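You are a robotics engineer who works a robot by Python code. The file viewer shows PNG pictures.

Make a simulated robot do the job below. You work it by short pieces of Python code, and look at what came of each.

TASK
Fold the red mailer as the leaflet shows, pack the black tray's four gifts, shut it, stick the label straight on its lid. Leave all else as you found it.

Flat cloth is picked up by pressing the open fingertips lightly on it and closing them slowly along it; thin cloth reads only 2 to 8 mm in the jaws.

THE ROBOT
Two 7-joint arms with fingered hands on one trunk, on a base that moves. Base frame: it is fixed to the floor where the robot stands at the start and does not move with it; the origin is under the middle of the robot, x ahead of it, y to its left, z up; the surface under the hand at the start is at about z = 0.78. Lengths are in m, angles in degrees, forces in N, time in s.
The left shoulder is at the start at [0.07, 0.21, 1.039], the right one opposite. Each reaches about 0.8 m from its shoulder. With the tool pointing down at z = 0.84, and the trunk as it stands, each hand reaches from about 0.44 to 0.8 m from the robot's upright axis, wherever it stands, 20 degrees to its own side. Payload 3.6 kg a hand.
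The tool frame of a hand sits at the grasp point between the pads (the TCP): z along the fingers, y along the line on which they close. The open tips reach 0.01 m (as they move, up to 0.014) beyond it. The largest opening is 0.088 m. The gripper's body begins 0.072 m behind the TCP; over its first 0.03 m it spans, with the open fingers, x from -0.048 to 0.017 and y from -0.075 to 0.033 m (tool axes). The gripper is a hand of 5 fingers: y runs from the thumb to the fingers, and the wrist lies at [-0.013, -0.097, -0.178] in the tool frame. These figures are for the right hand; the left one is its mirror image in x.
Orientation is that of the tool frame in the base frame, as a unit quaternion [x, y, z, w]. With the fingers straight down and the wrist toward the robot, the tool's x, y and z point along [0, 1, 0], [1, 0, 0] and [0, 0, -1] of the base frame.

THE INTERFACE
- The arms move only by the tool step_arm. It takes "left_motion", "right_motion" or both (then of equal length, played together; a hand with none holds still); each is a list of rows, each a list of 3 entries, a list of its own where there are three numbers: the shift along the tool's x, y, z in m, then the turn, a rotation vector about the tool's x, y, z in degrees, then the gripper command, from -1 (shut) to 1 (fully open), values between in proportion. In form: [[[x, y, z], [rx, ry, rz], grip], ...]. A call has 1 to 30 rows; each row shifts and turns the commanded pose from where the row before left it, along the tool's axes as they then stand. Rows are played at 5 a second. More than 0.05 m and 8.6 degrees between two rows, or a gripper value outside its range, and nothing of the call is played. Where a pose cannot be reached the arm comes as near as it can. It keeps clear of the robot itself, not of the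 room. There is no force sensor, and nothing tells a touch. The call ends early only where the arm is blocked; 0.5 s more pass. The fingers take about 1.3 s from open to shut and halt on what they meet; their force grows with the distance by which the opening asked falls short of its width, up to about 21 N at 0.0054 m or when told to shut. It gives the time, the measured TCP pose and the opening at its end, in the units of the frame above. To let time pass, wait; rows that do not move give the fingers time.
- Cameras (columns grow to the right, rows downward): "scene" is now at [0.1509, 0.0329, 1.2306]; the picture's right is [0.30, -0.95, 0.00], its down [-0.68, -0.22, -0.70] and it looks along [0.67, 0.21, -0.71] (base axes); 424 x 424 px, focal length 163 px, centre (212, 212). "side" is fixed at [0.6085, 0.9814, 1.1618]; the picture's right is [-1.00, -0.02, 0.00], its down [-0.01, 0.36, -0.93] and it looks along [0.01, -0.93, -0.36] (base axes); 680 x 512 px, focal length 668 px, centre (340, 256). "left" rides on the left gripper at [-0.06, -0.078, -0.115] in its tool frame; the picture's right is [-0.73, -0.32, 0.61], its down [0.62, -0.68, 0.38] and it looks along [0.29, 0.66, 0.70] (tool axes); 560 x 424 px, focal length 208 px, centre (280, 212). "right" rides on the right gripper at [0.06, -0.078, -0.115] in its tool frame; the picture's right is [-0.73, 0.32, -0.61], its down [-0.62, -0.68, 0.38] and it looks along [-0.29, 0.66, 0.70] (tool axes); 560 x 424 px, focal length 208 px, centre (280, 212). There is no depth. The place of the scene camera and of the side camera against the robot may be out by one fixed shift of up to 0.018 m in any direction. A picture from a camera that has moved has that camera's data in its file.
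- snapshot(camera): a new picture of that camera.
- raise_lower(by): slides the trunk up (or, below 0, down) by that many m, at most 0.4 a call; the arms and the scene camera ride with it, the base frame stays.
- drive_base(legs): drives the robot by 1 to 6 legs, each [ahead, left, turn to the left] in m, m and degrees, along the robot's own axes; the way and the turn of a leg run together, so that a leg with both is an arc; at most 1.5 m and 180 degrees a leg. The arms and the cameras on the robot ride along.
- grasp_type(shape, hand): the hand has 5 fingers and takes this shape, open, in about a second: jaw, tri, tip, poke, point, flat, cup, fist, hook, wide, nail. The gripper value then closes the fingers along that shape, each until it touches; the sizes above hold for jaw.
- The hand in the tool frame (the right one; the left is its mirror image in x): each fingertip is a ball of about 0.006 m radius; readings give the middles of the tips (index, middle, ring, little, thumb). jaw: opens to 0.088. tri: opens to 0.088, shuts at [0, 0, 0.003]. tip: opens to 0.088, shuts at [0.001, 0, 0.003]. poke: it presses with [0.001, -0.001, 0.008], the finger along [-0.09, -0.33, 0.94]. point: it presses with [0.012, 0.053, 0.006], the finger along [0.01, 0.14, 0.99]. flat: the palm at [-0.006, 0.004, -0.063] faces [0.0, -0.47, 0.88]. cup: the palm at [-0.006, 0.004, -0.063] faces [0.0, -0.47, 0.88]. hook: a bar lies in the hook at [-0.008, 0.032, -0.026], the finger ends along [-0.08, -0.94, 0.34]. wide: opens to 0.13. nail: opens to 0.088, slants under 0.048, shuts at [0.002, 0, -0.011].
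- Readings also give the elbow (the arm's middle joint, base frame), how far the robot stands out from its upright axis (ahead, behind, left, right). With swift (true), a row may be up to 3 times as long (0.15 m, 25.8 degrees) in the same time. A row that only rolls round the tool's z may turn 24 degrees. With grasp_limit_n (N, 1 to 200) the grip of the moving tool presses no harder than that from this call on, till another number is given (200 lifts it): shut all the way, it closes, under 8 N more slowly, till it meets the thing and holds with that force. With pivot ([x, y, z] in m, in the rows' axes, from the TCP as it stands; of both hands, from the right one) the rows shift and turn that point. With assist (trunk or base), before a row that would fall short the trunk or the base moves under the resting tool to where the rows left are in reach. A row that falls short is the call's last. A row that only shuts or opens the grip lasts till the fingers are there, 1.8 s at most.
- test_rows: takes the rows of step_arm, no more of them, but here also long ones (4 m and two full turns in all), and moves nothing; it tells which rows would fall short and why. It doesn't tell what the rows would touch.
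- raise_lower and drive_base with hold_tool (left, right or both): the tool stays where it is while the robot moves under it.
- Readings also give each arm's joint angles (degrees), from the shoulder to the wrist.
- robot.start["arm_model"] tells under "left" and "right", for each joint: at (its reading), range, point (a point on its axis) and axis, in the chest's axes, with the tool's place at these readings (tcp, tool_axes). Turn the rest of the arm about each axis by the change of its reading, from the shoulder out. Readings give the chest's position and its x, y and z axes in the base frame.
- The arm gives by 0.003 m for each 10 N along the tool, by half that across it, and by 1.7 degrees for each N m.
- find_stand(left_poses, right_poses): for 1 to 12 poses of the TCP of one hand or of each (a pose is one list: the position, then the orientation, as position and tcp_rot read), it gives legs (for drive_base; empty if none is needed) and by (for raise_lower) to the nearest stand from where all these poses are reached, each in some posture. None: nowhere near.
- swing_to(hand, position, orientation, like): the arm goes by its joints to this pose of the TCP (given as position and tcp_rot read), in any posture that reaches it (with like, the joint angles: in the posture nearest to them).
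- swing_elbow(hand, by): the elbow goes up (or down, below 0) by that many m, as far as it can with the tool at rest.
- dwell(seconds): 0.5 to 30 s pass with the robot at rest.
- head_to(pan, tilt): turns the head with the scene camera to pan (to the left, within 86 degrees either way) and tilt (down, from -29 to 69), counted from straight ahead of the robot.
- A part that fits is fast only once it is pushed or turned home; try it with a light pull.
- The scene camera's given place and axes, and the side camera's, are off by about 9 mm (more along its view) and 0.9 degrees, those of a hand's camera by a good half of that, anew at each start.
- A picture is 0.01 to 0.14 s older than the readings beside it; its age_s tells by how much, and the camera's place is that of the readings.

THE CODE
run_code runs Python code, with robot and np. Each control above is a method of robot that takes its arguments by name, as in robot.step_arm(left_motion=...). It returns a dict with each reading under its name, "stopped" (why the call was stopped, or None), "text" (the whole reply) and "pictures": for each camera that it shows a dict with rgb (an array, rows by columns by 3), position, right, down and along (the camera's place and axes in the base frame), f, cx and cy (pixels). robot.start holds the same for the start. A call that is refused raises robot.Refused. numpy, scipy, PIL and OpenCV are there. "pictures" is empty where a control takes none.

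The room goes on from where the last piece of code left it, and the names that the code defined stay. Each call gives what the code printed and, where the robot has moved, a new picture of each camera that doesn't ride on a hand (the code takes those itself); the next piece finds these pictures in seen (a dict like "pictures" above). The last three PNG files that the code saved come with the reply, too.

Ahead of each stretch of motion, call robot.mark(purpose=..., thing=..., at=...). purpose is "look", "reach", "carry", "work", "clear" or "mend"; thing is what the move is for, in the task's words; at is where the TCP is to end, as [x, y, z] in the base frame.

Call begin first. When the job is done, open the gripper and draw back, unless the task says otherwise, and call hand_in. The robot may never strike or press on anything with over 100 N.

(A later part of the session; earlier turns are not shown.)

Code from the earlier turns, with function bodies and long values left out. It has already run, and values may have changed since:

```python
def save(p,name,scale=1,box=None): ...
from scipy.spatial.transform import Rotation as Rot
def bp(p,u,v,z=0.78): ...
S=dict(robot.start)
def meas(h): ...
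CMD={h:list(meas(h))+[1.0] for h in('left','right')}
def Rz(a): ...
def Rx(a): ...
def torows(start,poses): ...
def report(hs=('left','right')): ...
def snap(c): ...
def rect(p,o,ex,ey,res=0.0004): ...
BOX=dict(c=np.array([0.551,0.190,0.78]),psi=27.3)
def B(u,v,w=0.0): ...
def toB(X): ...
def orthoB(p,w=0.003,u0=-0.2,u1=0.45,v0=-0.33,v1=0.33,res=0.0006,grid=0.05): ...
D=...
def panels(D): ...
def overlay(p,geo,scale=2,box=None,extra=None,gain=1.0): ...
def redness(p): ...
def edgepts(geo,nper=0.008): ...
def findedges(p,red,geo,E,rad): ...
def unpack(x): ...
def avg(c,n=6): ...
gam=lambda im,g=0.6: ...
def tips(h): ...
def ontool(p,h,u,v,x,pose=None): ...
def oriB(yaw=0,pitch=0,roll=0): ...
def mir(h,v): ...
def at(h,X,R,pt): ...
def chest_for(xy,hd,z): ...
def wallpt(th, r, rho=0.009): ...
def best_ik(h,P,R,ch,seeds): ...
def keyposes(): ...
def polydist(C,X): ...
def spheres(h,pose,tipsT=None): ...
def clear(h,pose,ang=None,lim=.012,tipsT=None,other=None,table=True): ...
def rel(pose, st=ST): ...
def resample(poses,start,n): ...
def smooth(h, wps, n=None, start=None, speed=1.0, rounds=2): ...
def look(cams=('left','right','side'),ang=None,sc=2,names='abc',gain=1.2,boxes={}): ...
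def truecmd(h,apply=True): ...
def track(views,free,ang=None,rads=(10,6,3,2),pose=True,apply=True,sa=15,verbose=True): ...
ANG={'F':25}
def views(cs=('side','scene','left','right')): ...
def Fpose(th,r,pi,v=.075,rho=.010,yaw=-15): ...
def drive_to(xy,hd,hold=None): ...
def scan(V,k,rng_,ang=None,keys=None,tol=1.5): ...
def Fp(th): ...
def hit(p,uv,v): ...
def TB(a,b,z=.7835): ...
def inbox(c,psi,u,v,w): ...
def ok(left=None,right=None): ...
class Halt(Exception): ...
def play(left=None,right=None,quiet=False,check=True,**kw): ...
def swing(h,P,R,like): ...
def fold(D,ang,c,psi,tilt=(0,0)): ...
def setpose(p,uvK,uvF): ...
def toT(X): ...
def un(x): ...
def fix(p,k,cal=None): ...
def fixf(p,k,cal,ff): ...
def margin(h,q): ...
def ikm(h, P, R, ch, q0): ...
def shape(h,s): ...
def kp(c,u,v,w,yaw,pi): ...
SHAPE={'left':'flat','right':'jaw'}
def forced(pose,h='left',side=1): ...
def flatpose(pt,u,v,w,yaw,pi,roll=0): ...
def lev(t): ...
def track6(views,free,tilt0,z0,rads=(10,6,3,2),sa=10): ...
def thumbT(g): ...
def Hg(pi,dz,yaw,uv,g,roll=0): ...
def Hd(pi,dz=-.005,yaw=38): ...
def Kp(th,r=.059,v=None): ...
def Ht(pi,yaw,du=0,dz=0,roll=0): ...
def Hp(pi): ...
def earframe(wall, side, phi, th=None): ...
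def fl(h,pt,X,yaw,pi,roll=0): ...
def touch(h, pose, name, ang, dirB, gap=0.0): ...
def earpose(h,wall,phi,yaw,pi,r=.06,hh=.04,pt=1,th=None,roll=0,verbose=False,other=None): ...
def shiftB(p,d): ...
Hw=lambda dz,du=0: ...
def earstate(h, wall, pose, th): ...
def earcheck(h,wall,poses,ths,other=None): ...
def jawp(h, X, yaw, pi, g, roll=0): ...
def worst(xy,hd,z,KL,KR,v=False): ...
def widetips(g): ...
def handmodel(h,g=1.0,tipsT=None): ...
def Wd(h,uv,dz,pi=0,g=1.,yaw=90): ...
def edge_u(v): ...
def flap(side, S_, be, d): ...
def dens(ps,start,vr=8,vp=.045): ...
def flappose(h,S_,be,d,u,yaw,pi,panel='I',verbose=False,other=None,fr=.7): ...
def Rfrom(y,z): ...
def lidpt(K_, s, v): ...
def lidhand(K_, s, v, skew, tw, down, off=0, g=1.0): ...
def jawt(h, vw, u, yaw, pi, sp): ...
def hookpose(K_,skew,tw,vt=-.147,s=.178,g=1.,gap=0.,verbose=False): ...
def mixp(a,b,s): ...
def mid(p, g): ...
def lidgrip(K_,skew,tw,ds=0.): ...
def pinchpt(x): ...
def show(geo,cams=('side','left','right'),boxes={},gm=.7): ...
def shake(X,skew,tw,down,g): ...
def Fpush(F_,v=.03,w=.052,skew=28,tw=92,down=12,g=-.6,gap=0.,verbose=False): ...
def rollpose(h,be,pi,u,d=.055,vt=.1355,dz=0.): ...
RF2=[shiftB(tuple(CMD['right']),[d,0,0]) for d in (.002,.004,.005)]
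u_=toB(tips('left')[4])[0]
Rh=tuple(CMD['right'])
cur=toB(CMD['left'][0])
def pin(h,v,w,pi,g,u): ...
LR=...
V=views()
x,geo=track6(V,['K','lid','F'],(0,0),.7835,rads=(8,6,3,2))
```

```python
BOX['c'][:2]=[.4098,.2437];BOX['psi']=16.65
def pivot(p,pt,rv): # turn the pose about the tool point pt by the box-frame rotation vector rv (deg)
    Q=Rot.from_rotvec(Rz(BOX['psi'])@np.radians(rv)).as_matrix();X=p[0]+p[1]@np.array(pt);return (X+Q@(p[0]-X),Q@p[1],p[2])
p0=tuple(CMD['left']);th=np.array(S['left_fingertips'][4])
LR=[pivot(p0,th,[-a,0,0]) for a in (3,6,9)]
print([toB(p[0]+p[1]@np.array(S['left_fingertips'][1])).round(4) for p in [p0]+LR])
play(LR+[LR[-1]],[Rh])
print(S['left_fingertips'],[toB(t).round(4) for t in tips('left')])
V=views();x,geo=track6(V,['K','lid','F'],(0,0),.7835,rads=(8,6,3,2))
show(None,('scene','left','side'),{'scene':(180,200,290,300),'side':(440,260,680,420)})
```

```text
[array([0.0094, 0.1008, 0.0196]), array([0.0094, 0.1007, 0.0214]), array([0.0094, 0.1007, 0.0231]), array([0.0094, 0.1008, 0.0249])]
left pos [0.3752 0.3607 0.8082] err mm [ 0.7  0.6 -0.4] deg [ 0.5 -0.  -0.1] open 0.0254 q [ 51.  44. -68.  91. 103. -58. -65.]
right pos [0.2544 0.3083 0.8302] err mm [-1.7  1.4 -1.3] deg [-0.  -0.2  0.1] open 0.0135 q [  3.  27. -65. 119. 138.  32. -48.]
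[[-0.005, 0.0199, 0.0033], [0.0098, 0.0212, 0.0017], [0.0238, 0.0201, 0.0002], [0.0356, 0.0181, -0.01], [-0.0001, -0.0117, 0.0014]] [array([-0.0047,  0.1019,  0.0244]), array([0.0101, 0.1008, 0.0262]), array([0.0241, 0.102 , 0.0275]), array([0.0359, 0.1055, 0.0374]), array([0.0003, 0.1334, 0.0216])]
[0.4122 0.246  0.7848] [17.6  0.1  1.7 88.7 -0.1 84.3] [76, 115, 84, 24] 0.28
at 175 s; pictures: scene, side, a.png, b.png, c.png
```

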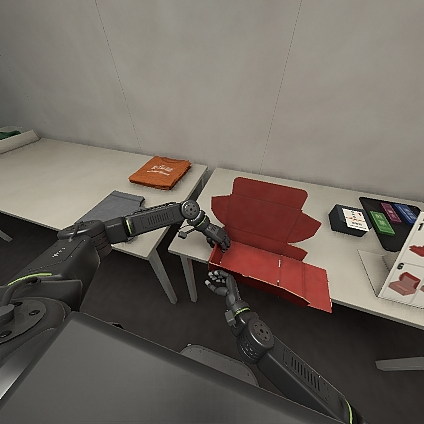

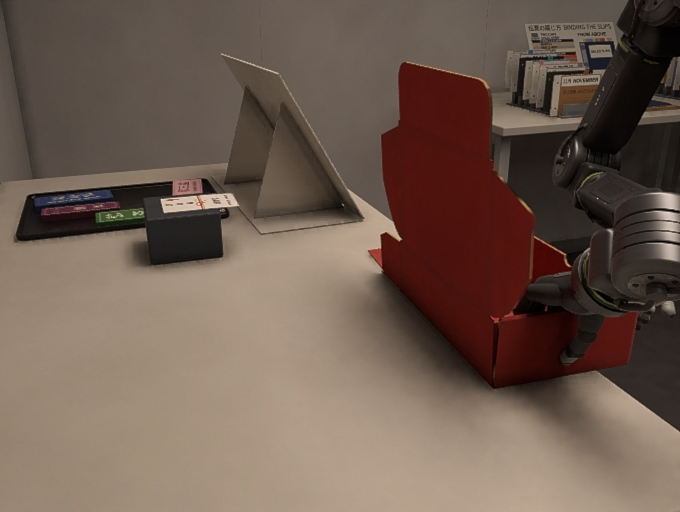

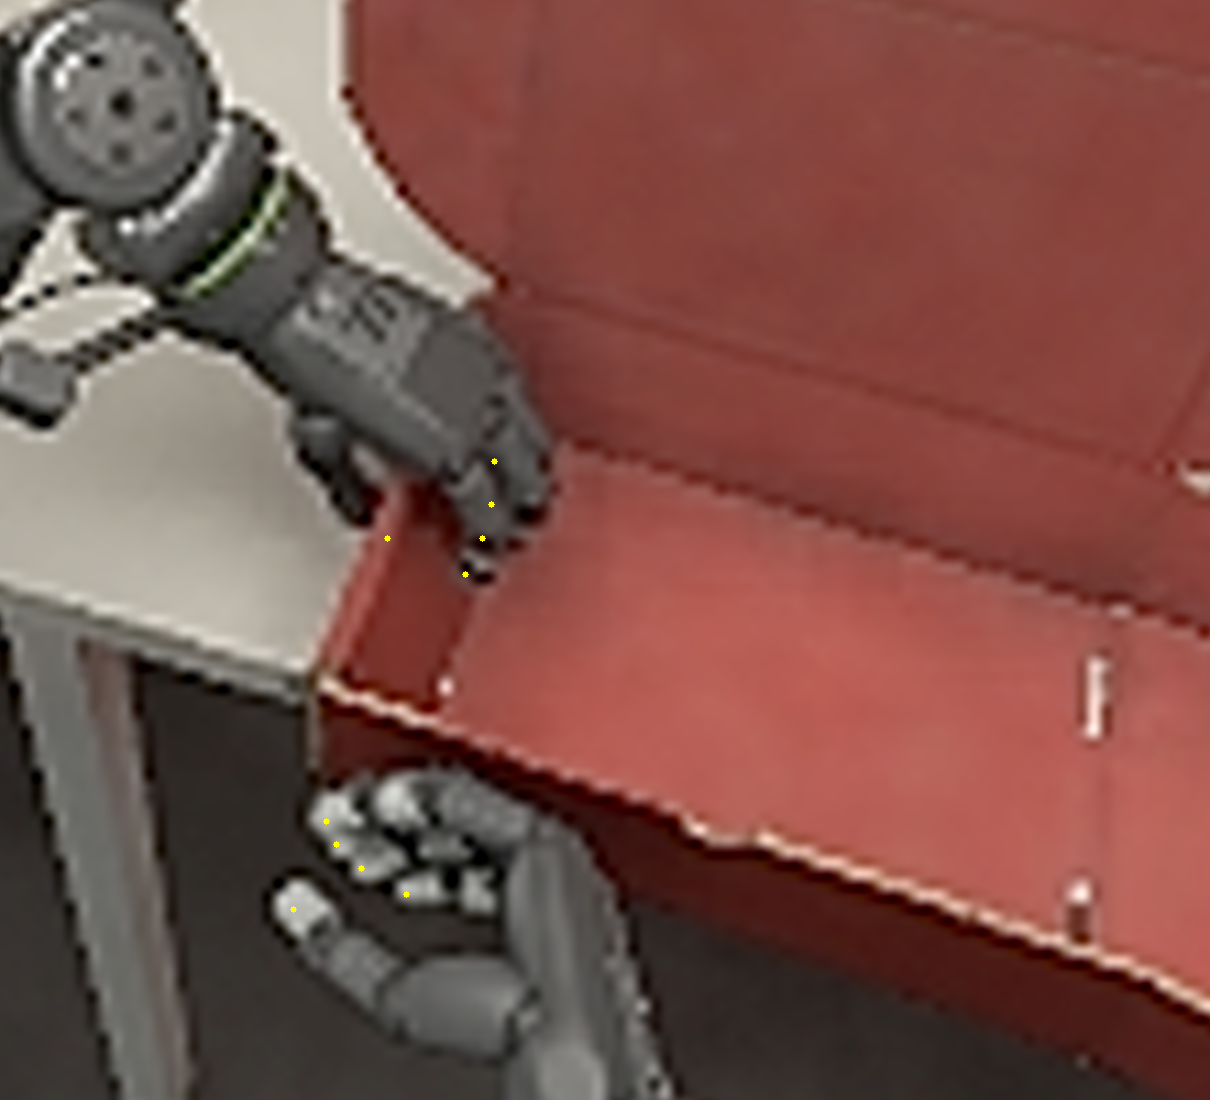

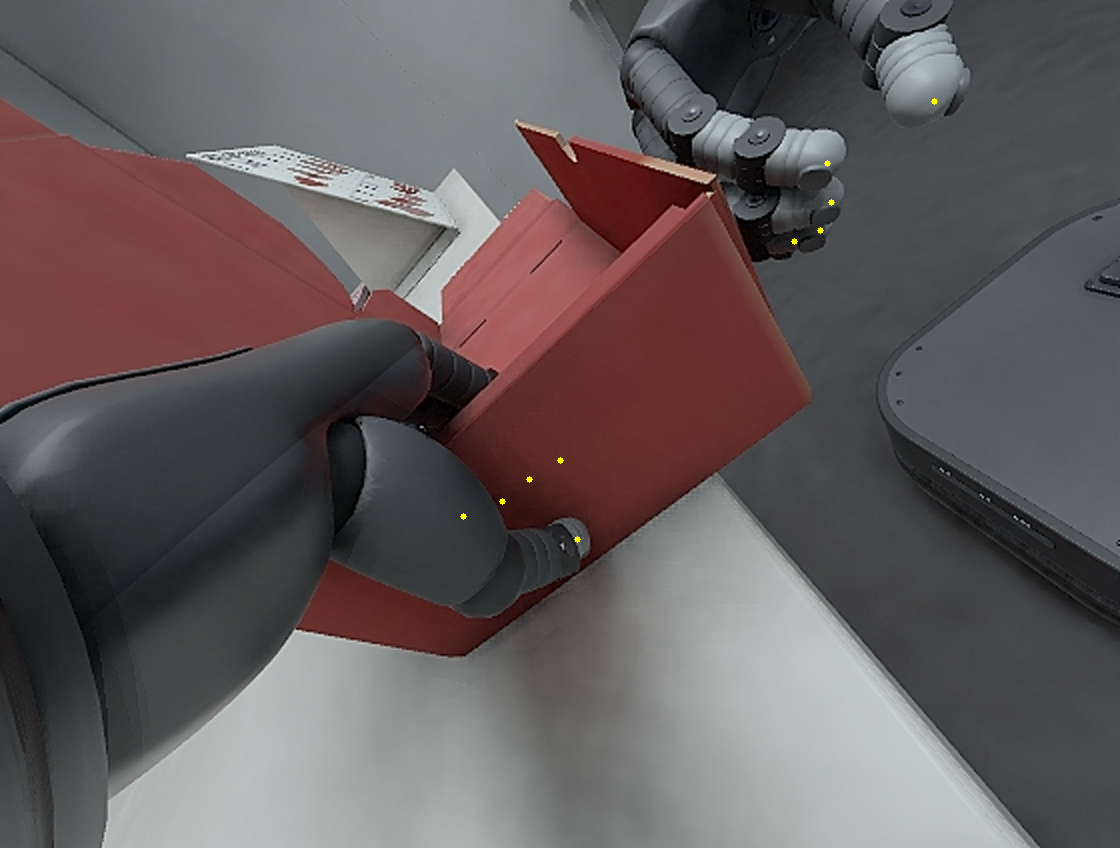

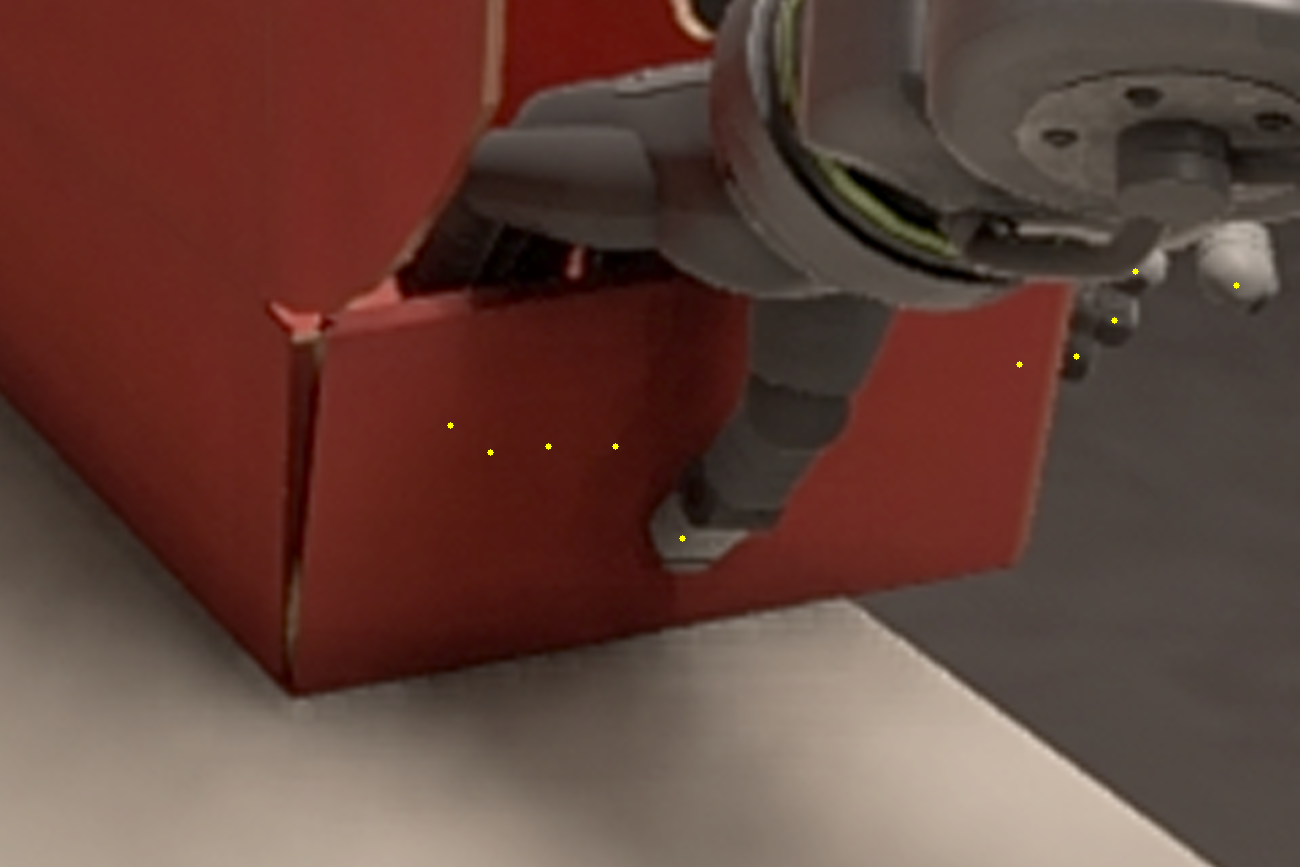

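```python
track(V,['K','lid','F'],rads=(6,4,3,2))
p=fix(avg('scene',16),'scene')
for w in (0,.003,.006,.01): print(w,toB(bp(p,180+445/11,200+688/11,.7835+w)).round(4),toB(bp(p,180+470/11,200+620/11,.7835+w)).round(4),toB(bp(p,180+565/11,200+445/11,.7835+w)).round(4))
print('slots',toB(bp(p,180+1097/11,200+700/11,.7835)).round(4))
q=dict(p);q['rgb']=gam(p['rgb'],.6)
ANG.update(Rl=85,Il=78)
geo=fold(D,ANG,BOX['c'],BOX['psi'])[0]
a=overlay(q,None,16,(200,225,245,275));b=overlay(q,{k:geo[k] for k in('Il','Rl','base','F')},16,(200,225,245,275));save(np.concatenate([a,b],1),'a.png')
p=fix(avg('left',8),'left');q=dict(p);q['rgb']=gam(p['rgb'],.6)
a=overlay(q,None,7,(290,60,400,160));b=overlay(q,{k:geo[k] for k in('Il','Rl','Sl','F')},7,(290,60,400,160));save(np.concatenate([a,b],1),'b.png')
p=fix(avg('right',8),'right');q=dict(p);q['rgb']=gam(p['rgb'],.6)
a=overlay(q,None,5,(230,100,370,230));b=overlay(q,{k:geo[k] for k in('Il','Rl','Sl','F')},5,(230,100,370,230));save(np.concatenate([a,b],1),'c.png')
```

```text
fit [0.4111 0.2459] 17.6 {'K': (87.3, 0), 'lid': (-1.2, 0), 'F': (84.8, 39)} [77, 117, 85, 23] res 0.45
0 [-0.0364  0.0963  0.    ] [-0.0079  0.0962  0.    ] [0.0782 0.0847 0.    ]
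0.003 [-0.0379  0.096   0.003 ] [-0.0096  0.0959  0.003 ] [0.0761 0.0844 0.003 ]
0.006 [-0.0395  0.0956  0.006 ] [-0.0113  0.0955  0.006 ] [0.074  0.0841 0.006 ]
0.01 [-0.0415  0.0951  0.01  ] [-0.0135  0.095   0.01  ] [0.0711 0.0836 0.01  ]
slots [ 0.0402 -0.1194  0.    ]
at 175 s; pictures: a.png, b.png, c.png
```

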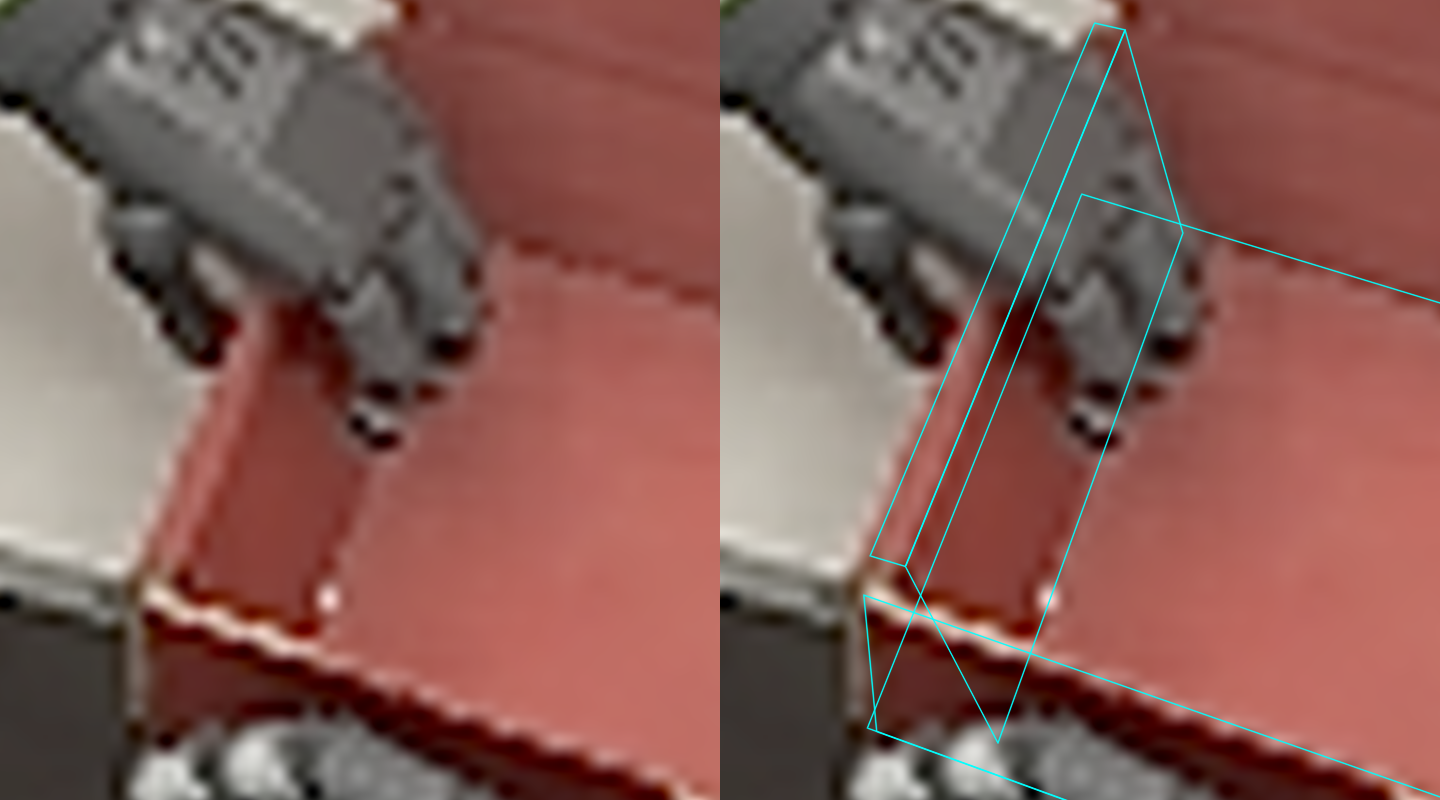

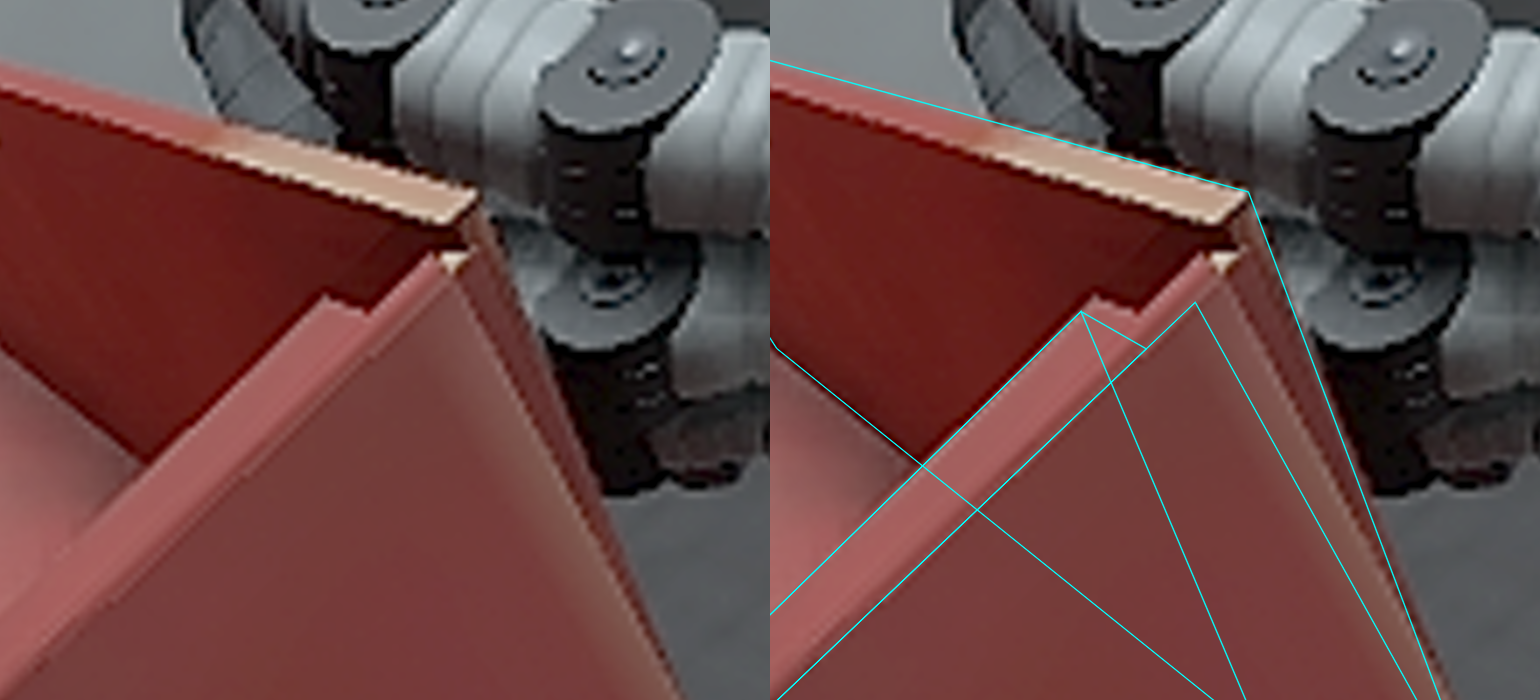

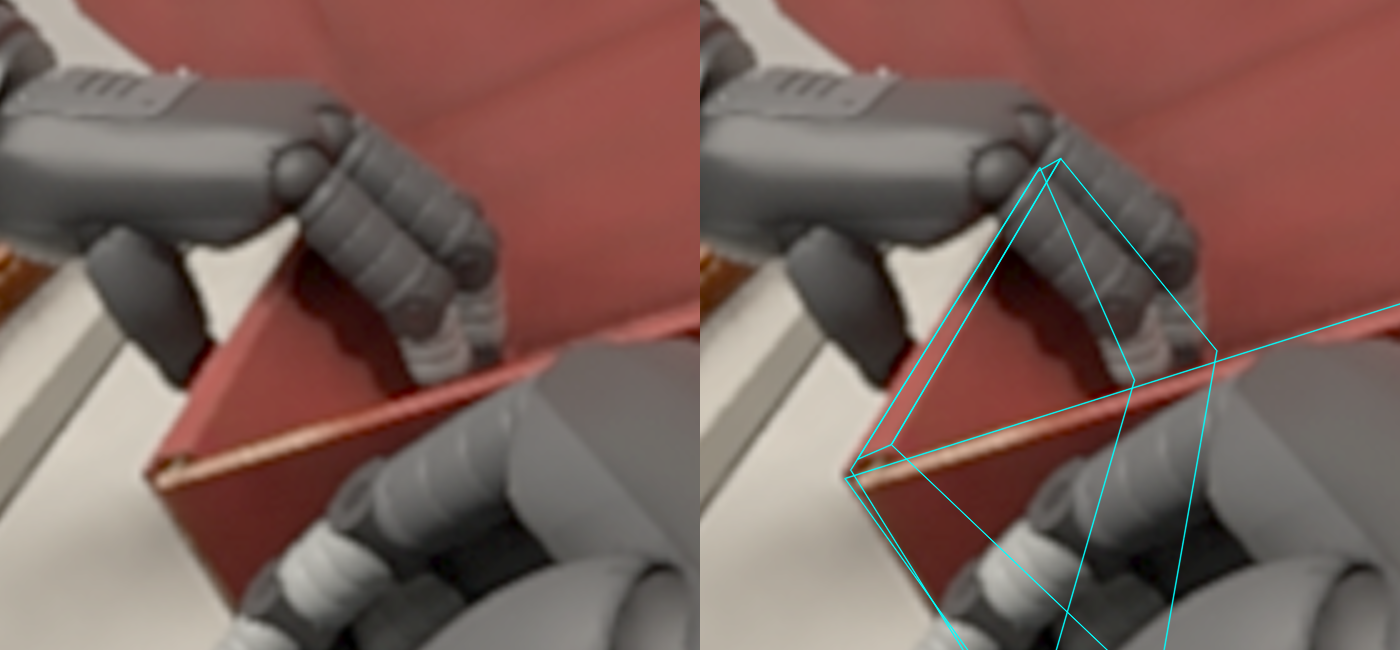

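```python
P,R,_=CMD['left']
robot.mark(purpose='work',thing='left inner wall of the red mailer (tabs into slots)',at=P.tolist())
play([(P,R,-.28),(P,R,-1.),(P,R,-1.)],None,grasp_limit_n=200)
print(S['left_fingertips'],[toB(t).round(4) for t in tips('left')])
V=views();track(V,['K','lid','F'],rads=(6,4,3,2))
show(None,('scene','left','side'),{'scene':(180,200,290,300),'side':(440,260,680,420)})
```

```text
left pos [0.3749 0.3607 0.8079] err mm [ 0.4  0.6 -0.7] deg [ 0.2 -0.2 -0.1] open 0.0234 q [ 50.  44. -68.  91. 103. -58. -66.]
[[-0.005, 0.0199, 0.0033], [0.0098, 0.0212, 0.0017], [0.0241, 0.0194, -0.0001], [0.0356, 0.0181, -0.01], [-0.0001, -0.0117, 0.0014]] [array([-0.0051,  0.1003,  0.0242]), array([0.0096, 0.099 , 0.026 ]), array([0.024 , 0.1008, 0.0276]), array([0.0355, 0.1034, 0.0372]), array([0.0004, 0.1318, 0.0212])]
fit [0.4121 0.2462] 18.0 {'K': (87.5, 0), 'lid': (-1.5, 0), 'F': (84.3, 38)} [75, 114, 86, 24] res 0.51
at 176 s; pictures: scene, side, a.png, b.png, c.png
```

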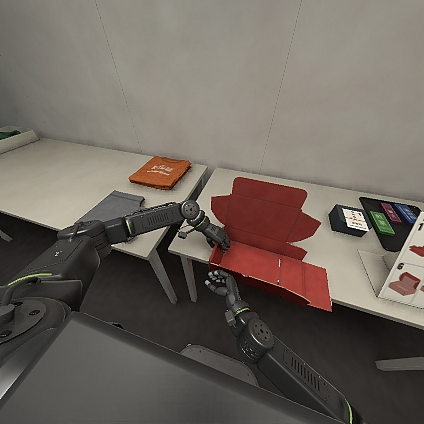

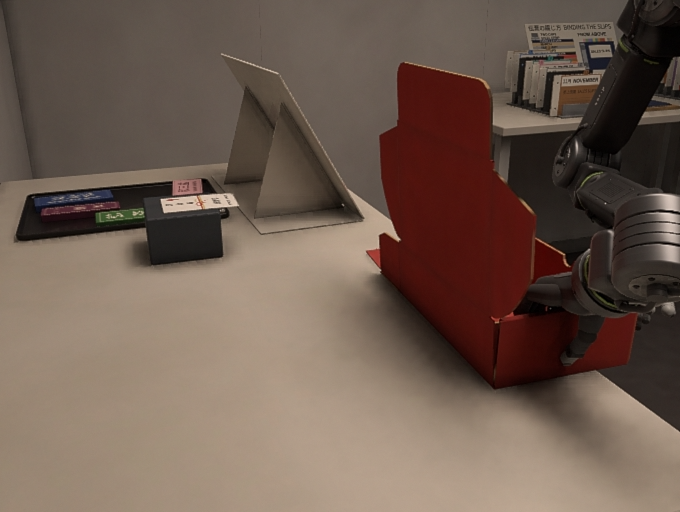

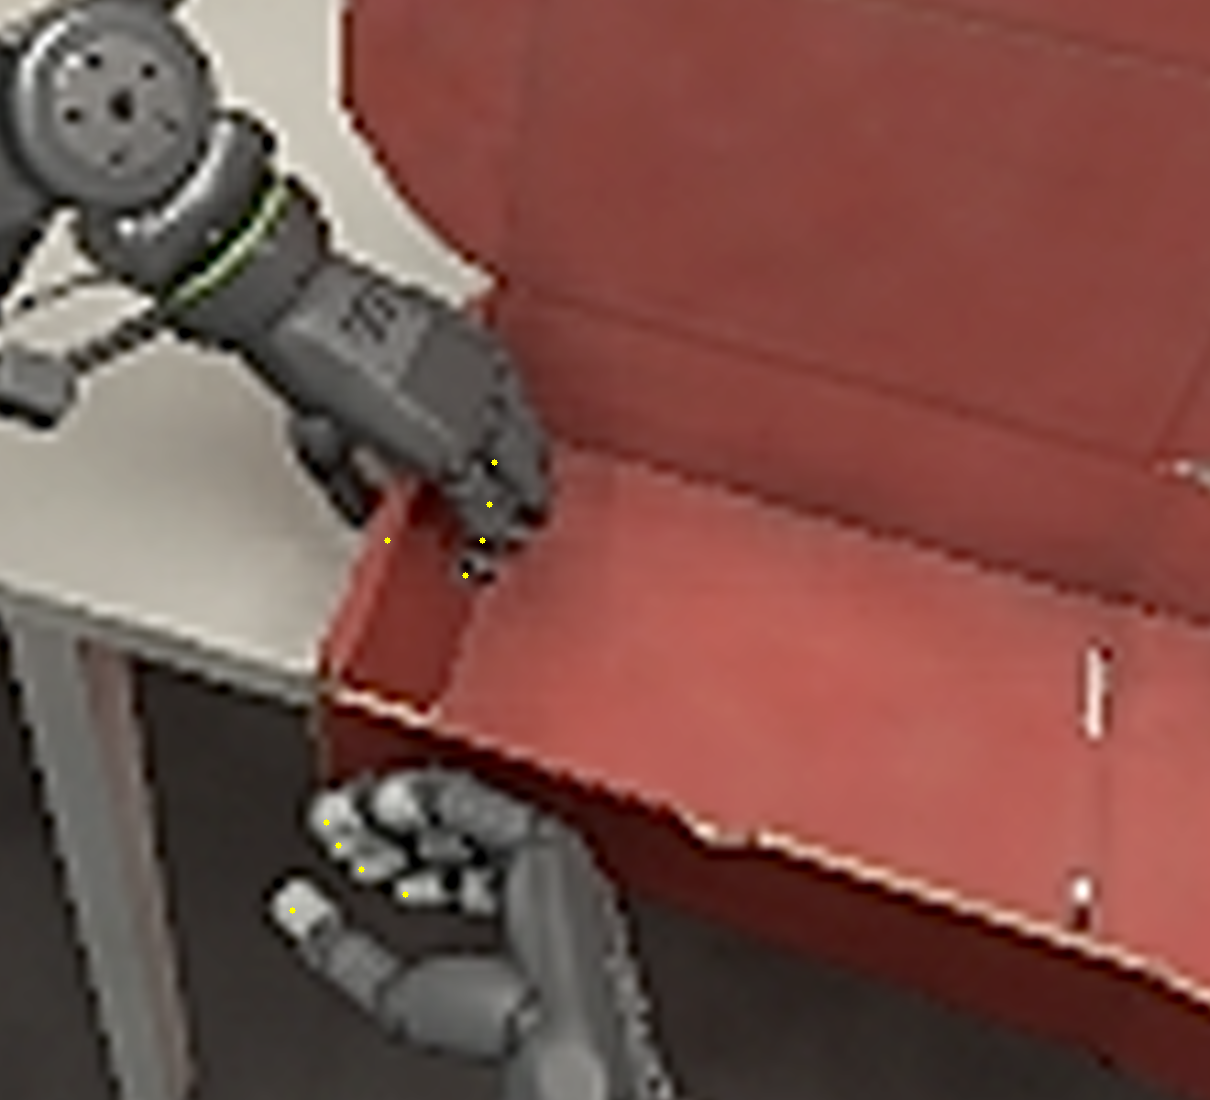

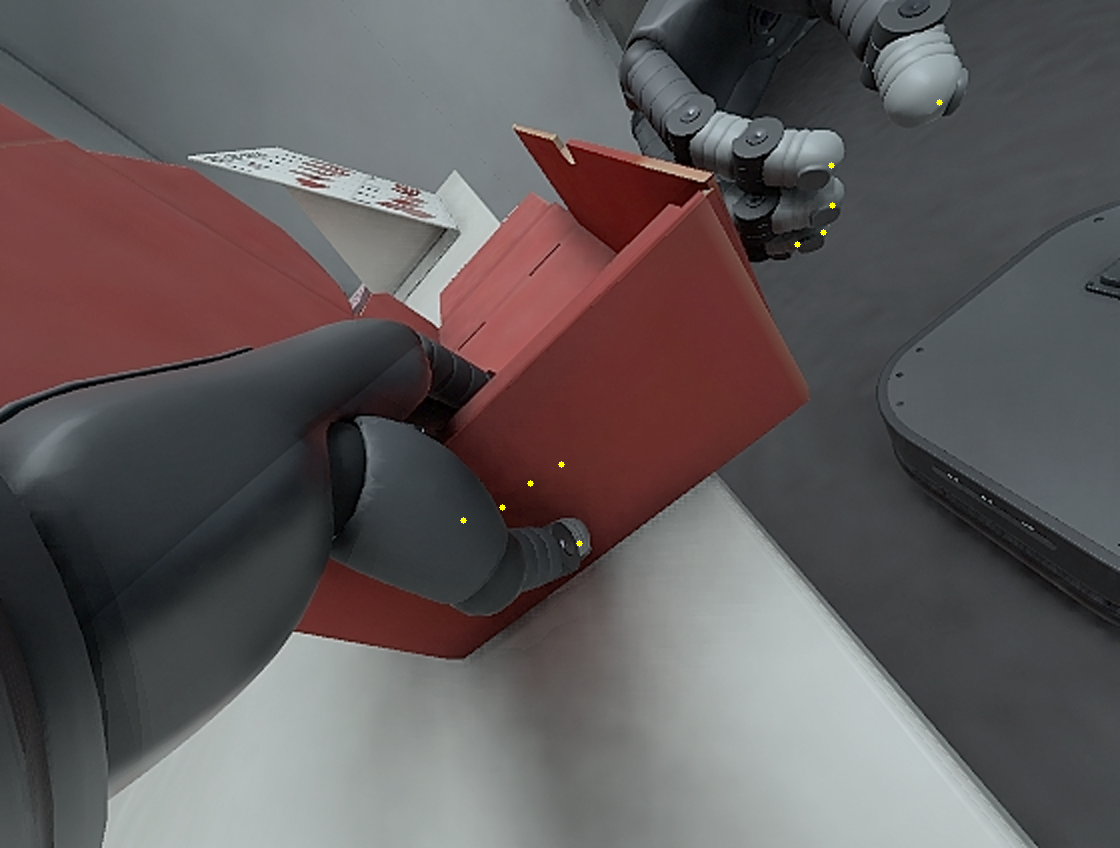

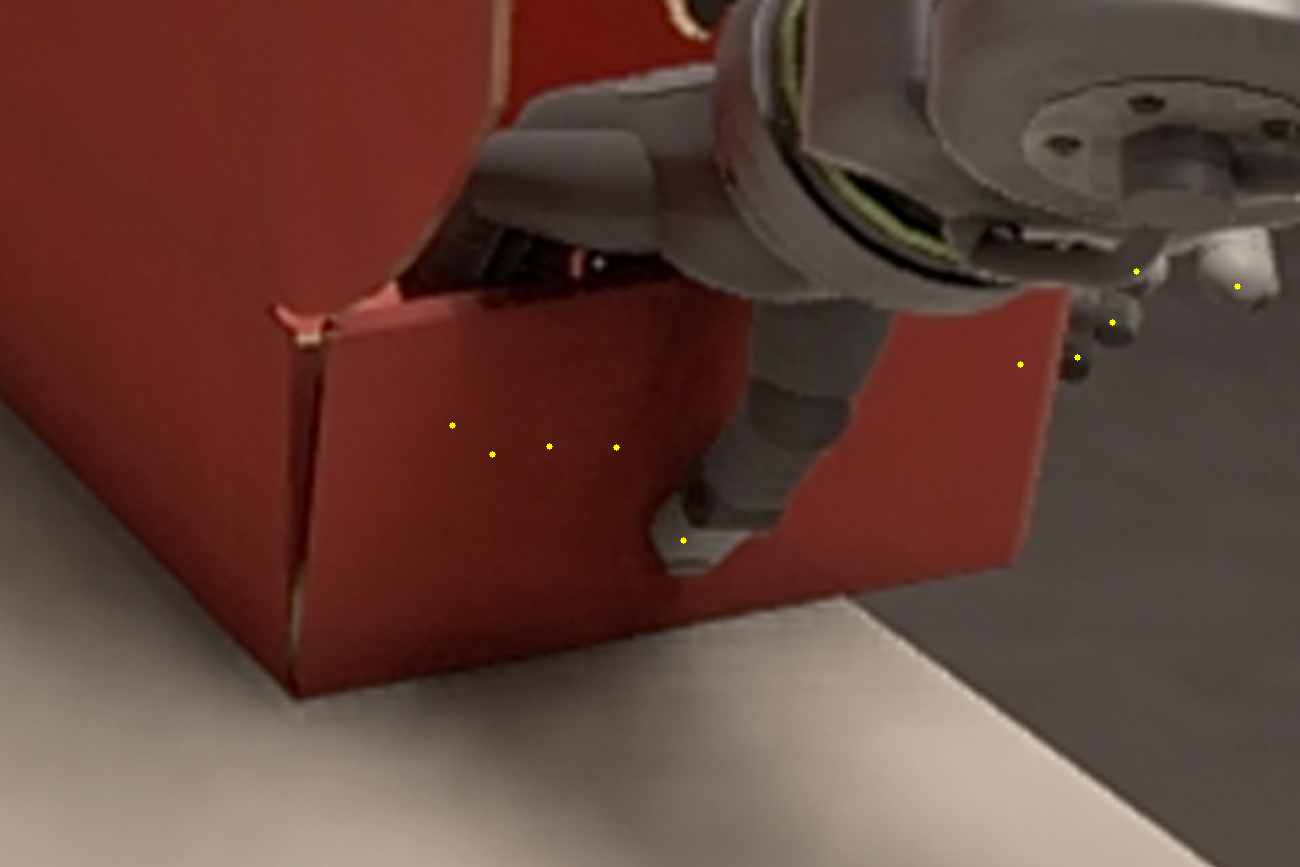

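```python
ANG.update(F=86,K=87.5,lid=-1,Sl=88,Rl=92,Il=73)
Ln=(*meas('left'),-.45)
def hold(h,uv,dz,yaw,g=-.3,pi=0):
    R=oriB(yaw if h=='right' else -yaw,pi);z=.003 if SHAPE[h]=='jaw' else widetips(g)[1][2]
    return (B(uv[0],uv[1],.005+dz)-R@np.array([0,0,z]),R,g)
for yaw in (10,30,50,70,85):
    H=hold('right',(.005,-.012),-.007,yaw);Ha=hold('right',(.0,-.012),.06,yaw)
    p0=tuple(CMD['right']);w0=shiftB(p0,[-.012,-.02,.01]);w1=(B(-.125,.0,.125),mixp(p0,H,.35)[1],-.6);w2=(B(-.04,-.015,.125),mixp(p0,H,.8)[1],-.3)
    RP=smooth('right',[w0,w1,w2,Ha,hold('right',(.005,-.012),.012,yaw)])+[hold('right',(.005,-.012),.002,yaw),H]
    print(yaw,len(RP),ok(None,RP)[:200],[c for p in RP[1:-2] for c in clear('right',p,ANG,lim=.006,other=Ln,table=False) if not(c.startswith('OTHER') and int(c.split()[-1])>20)],clear('right',H,ANG,lim=.01,other=Ln,table=False))
```

```text
10 13 right hand would fall short: row 4, 5, 6, 7, 8, 9, 10, 11 (row 4: joint 4, 5 at its end (1 is at the shoulder); short by 0.019 m and 6.0 degrees; another posture of the arm reaches the last pose; with [] ['base~tht -8']
30 14 right hand would fall short: row 6, 7, 8, 9, 10, 11 (row 6: joint 3, 4, 5 at its end (1 is at the shoulder); short by 0.019 m and 8.0 degrees; another posture of the arm reaches the last pose; with as ['F~r 6'] ['base~tht -8']
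50 15 right hand would fall short: row 8, 9, 10, 12 (row 8: joint 3, 5 at its end (1 is at the shoulder); short by 0.017 m and 8.0 degrees; another posture of the arm reaches the last pose; with assist the  ['F~r 4'] ['base~tht -8']
70 16 right hand would fall short: row 12 (row 12: joint 3, 5 at its end (1 is at the shoulder); short by 0.008 m and 3.0 degrees; another posture of the arm reaches the last pose; with assist the robot loo ['F~r 3', 'F~l 5'] ['base~tht -8']
85 17 OK ['F~r 2', 'F~l 3'] ['base~tht -8', 'OTHER m~m 39']
at 176 s; pictures: scene, side
```

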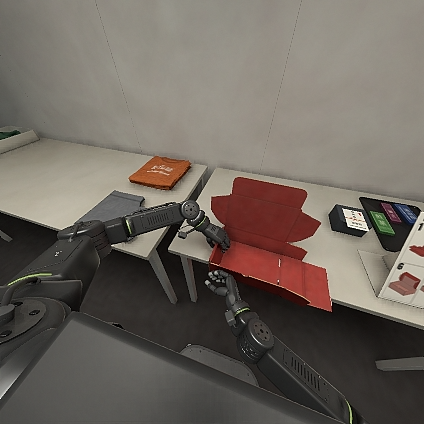

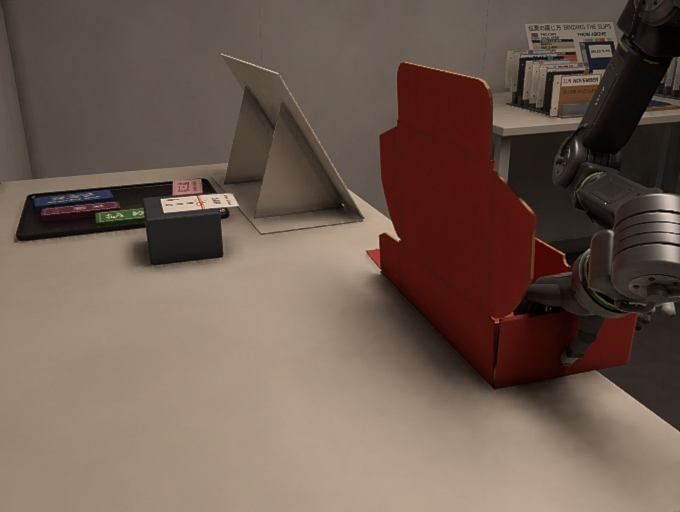

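```python
import inspect
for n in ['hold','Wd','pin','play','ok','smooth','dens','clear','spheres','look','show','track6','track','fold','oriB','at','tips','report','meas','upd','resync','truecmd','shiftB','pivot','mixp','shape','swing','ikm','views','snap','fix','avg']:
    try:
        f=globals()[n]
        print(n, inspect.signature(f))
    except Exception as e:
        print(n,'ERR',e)
print(ANG,BOX)
print(CMD)
```

```text
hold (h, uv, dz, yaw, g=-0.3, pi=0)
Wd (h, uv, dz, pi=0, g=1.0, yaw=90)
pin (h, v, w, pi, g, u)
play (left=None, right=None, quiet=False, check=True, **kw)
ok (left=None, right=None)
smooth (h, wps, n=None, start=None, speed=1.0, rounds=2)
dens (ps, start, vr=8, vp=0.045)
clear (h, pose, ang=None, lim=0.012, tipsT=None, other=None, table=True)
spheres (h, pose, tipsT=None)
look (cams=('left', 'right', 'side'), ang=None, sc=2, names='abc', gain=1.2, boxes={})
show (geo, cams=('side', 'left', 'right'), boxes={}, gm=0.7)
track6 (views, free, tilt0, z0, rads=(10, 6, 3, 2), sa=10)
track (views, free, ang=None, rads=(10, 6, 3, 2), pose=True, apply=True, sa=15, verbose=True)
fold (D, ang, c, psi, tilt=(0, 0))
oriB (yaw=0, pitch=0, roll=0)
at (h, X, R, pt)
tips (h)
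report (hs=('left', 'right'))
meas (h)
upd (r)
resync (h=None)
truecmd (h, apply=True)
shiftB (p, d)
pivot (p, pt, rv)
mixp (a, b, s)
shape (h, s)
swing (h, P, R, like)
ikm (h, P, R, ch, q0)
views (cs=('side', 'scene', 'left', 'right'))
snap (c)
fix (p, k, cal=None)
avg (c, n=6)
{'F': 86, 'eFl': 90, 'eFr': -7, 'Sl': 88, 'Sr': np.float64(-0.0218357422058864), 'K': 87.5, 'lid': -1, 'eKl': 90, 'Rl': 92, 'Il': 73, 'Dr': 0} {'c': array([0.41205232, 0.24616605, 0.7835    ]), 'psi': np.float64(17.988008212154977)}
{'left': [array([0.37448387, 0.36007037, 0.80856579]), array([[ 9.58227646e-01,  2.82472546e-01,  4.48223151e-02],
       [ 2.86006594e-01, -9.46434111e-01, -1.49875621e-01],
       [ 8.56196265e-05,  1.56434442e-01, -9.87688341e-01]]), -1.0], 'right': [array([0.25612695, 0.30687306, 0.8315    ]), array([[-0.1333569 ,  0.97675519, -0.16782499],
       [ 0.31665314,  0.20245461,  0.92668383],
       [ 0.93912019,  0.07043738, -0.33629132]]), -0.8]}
at 176 s; pictures: none, as the robot has not moved
```

```python
V=views()
from PIL import Image
for c in ['side','left','right']:
    im=Image.fromarray(V[c]['rgb'].astype(np.uint8)); im=im.resize((im.width*2,im.height*2),Image.LANCZOS); im.save(f'/tmp/v_{c}.png')
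report()
```

```text
Traceback (most recent call last):
  File "code125", line 5, in <module>
    im=Image.fromarray(V[c]['rgb'].astype(np.uint8)); im=im.resize((im.width*2,im.height*2),Image.LANCZOS); im.save(f'/tmp/v_{c}.png')
                       ~^^^
TypeError: list indices must be integers or slices, not str
at 176 s; pictures: none, as the robot has not moved
```

```python
look(('left','right','side'),ANG)
```

```text
at 176 s; pictures: a.png, b.png, c.png
```

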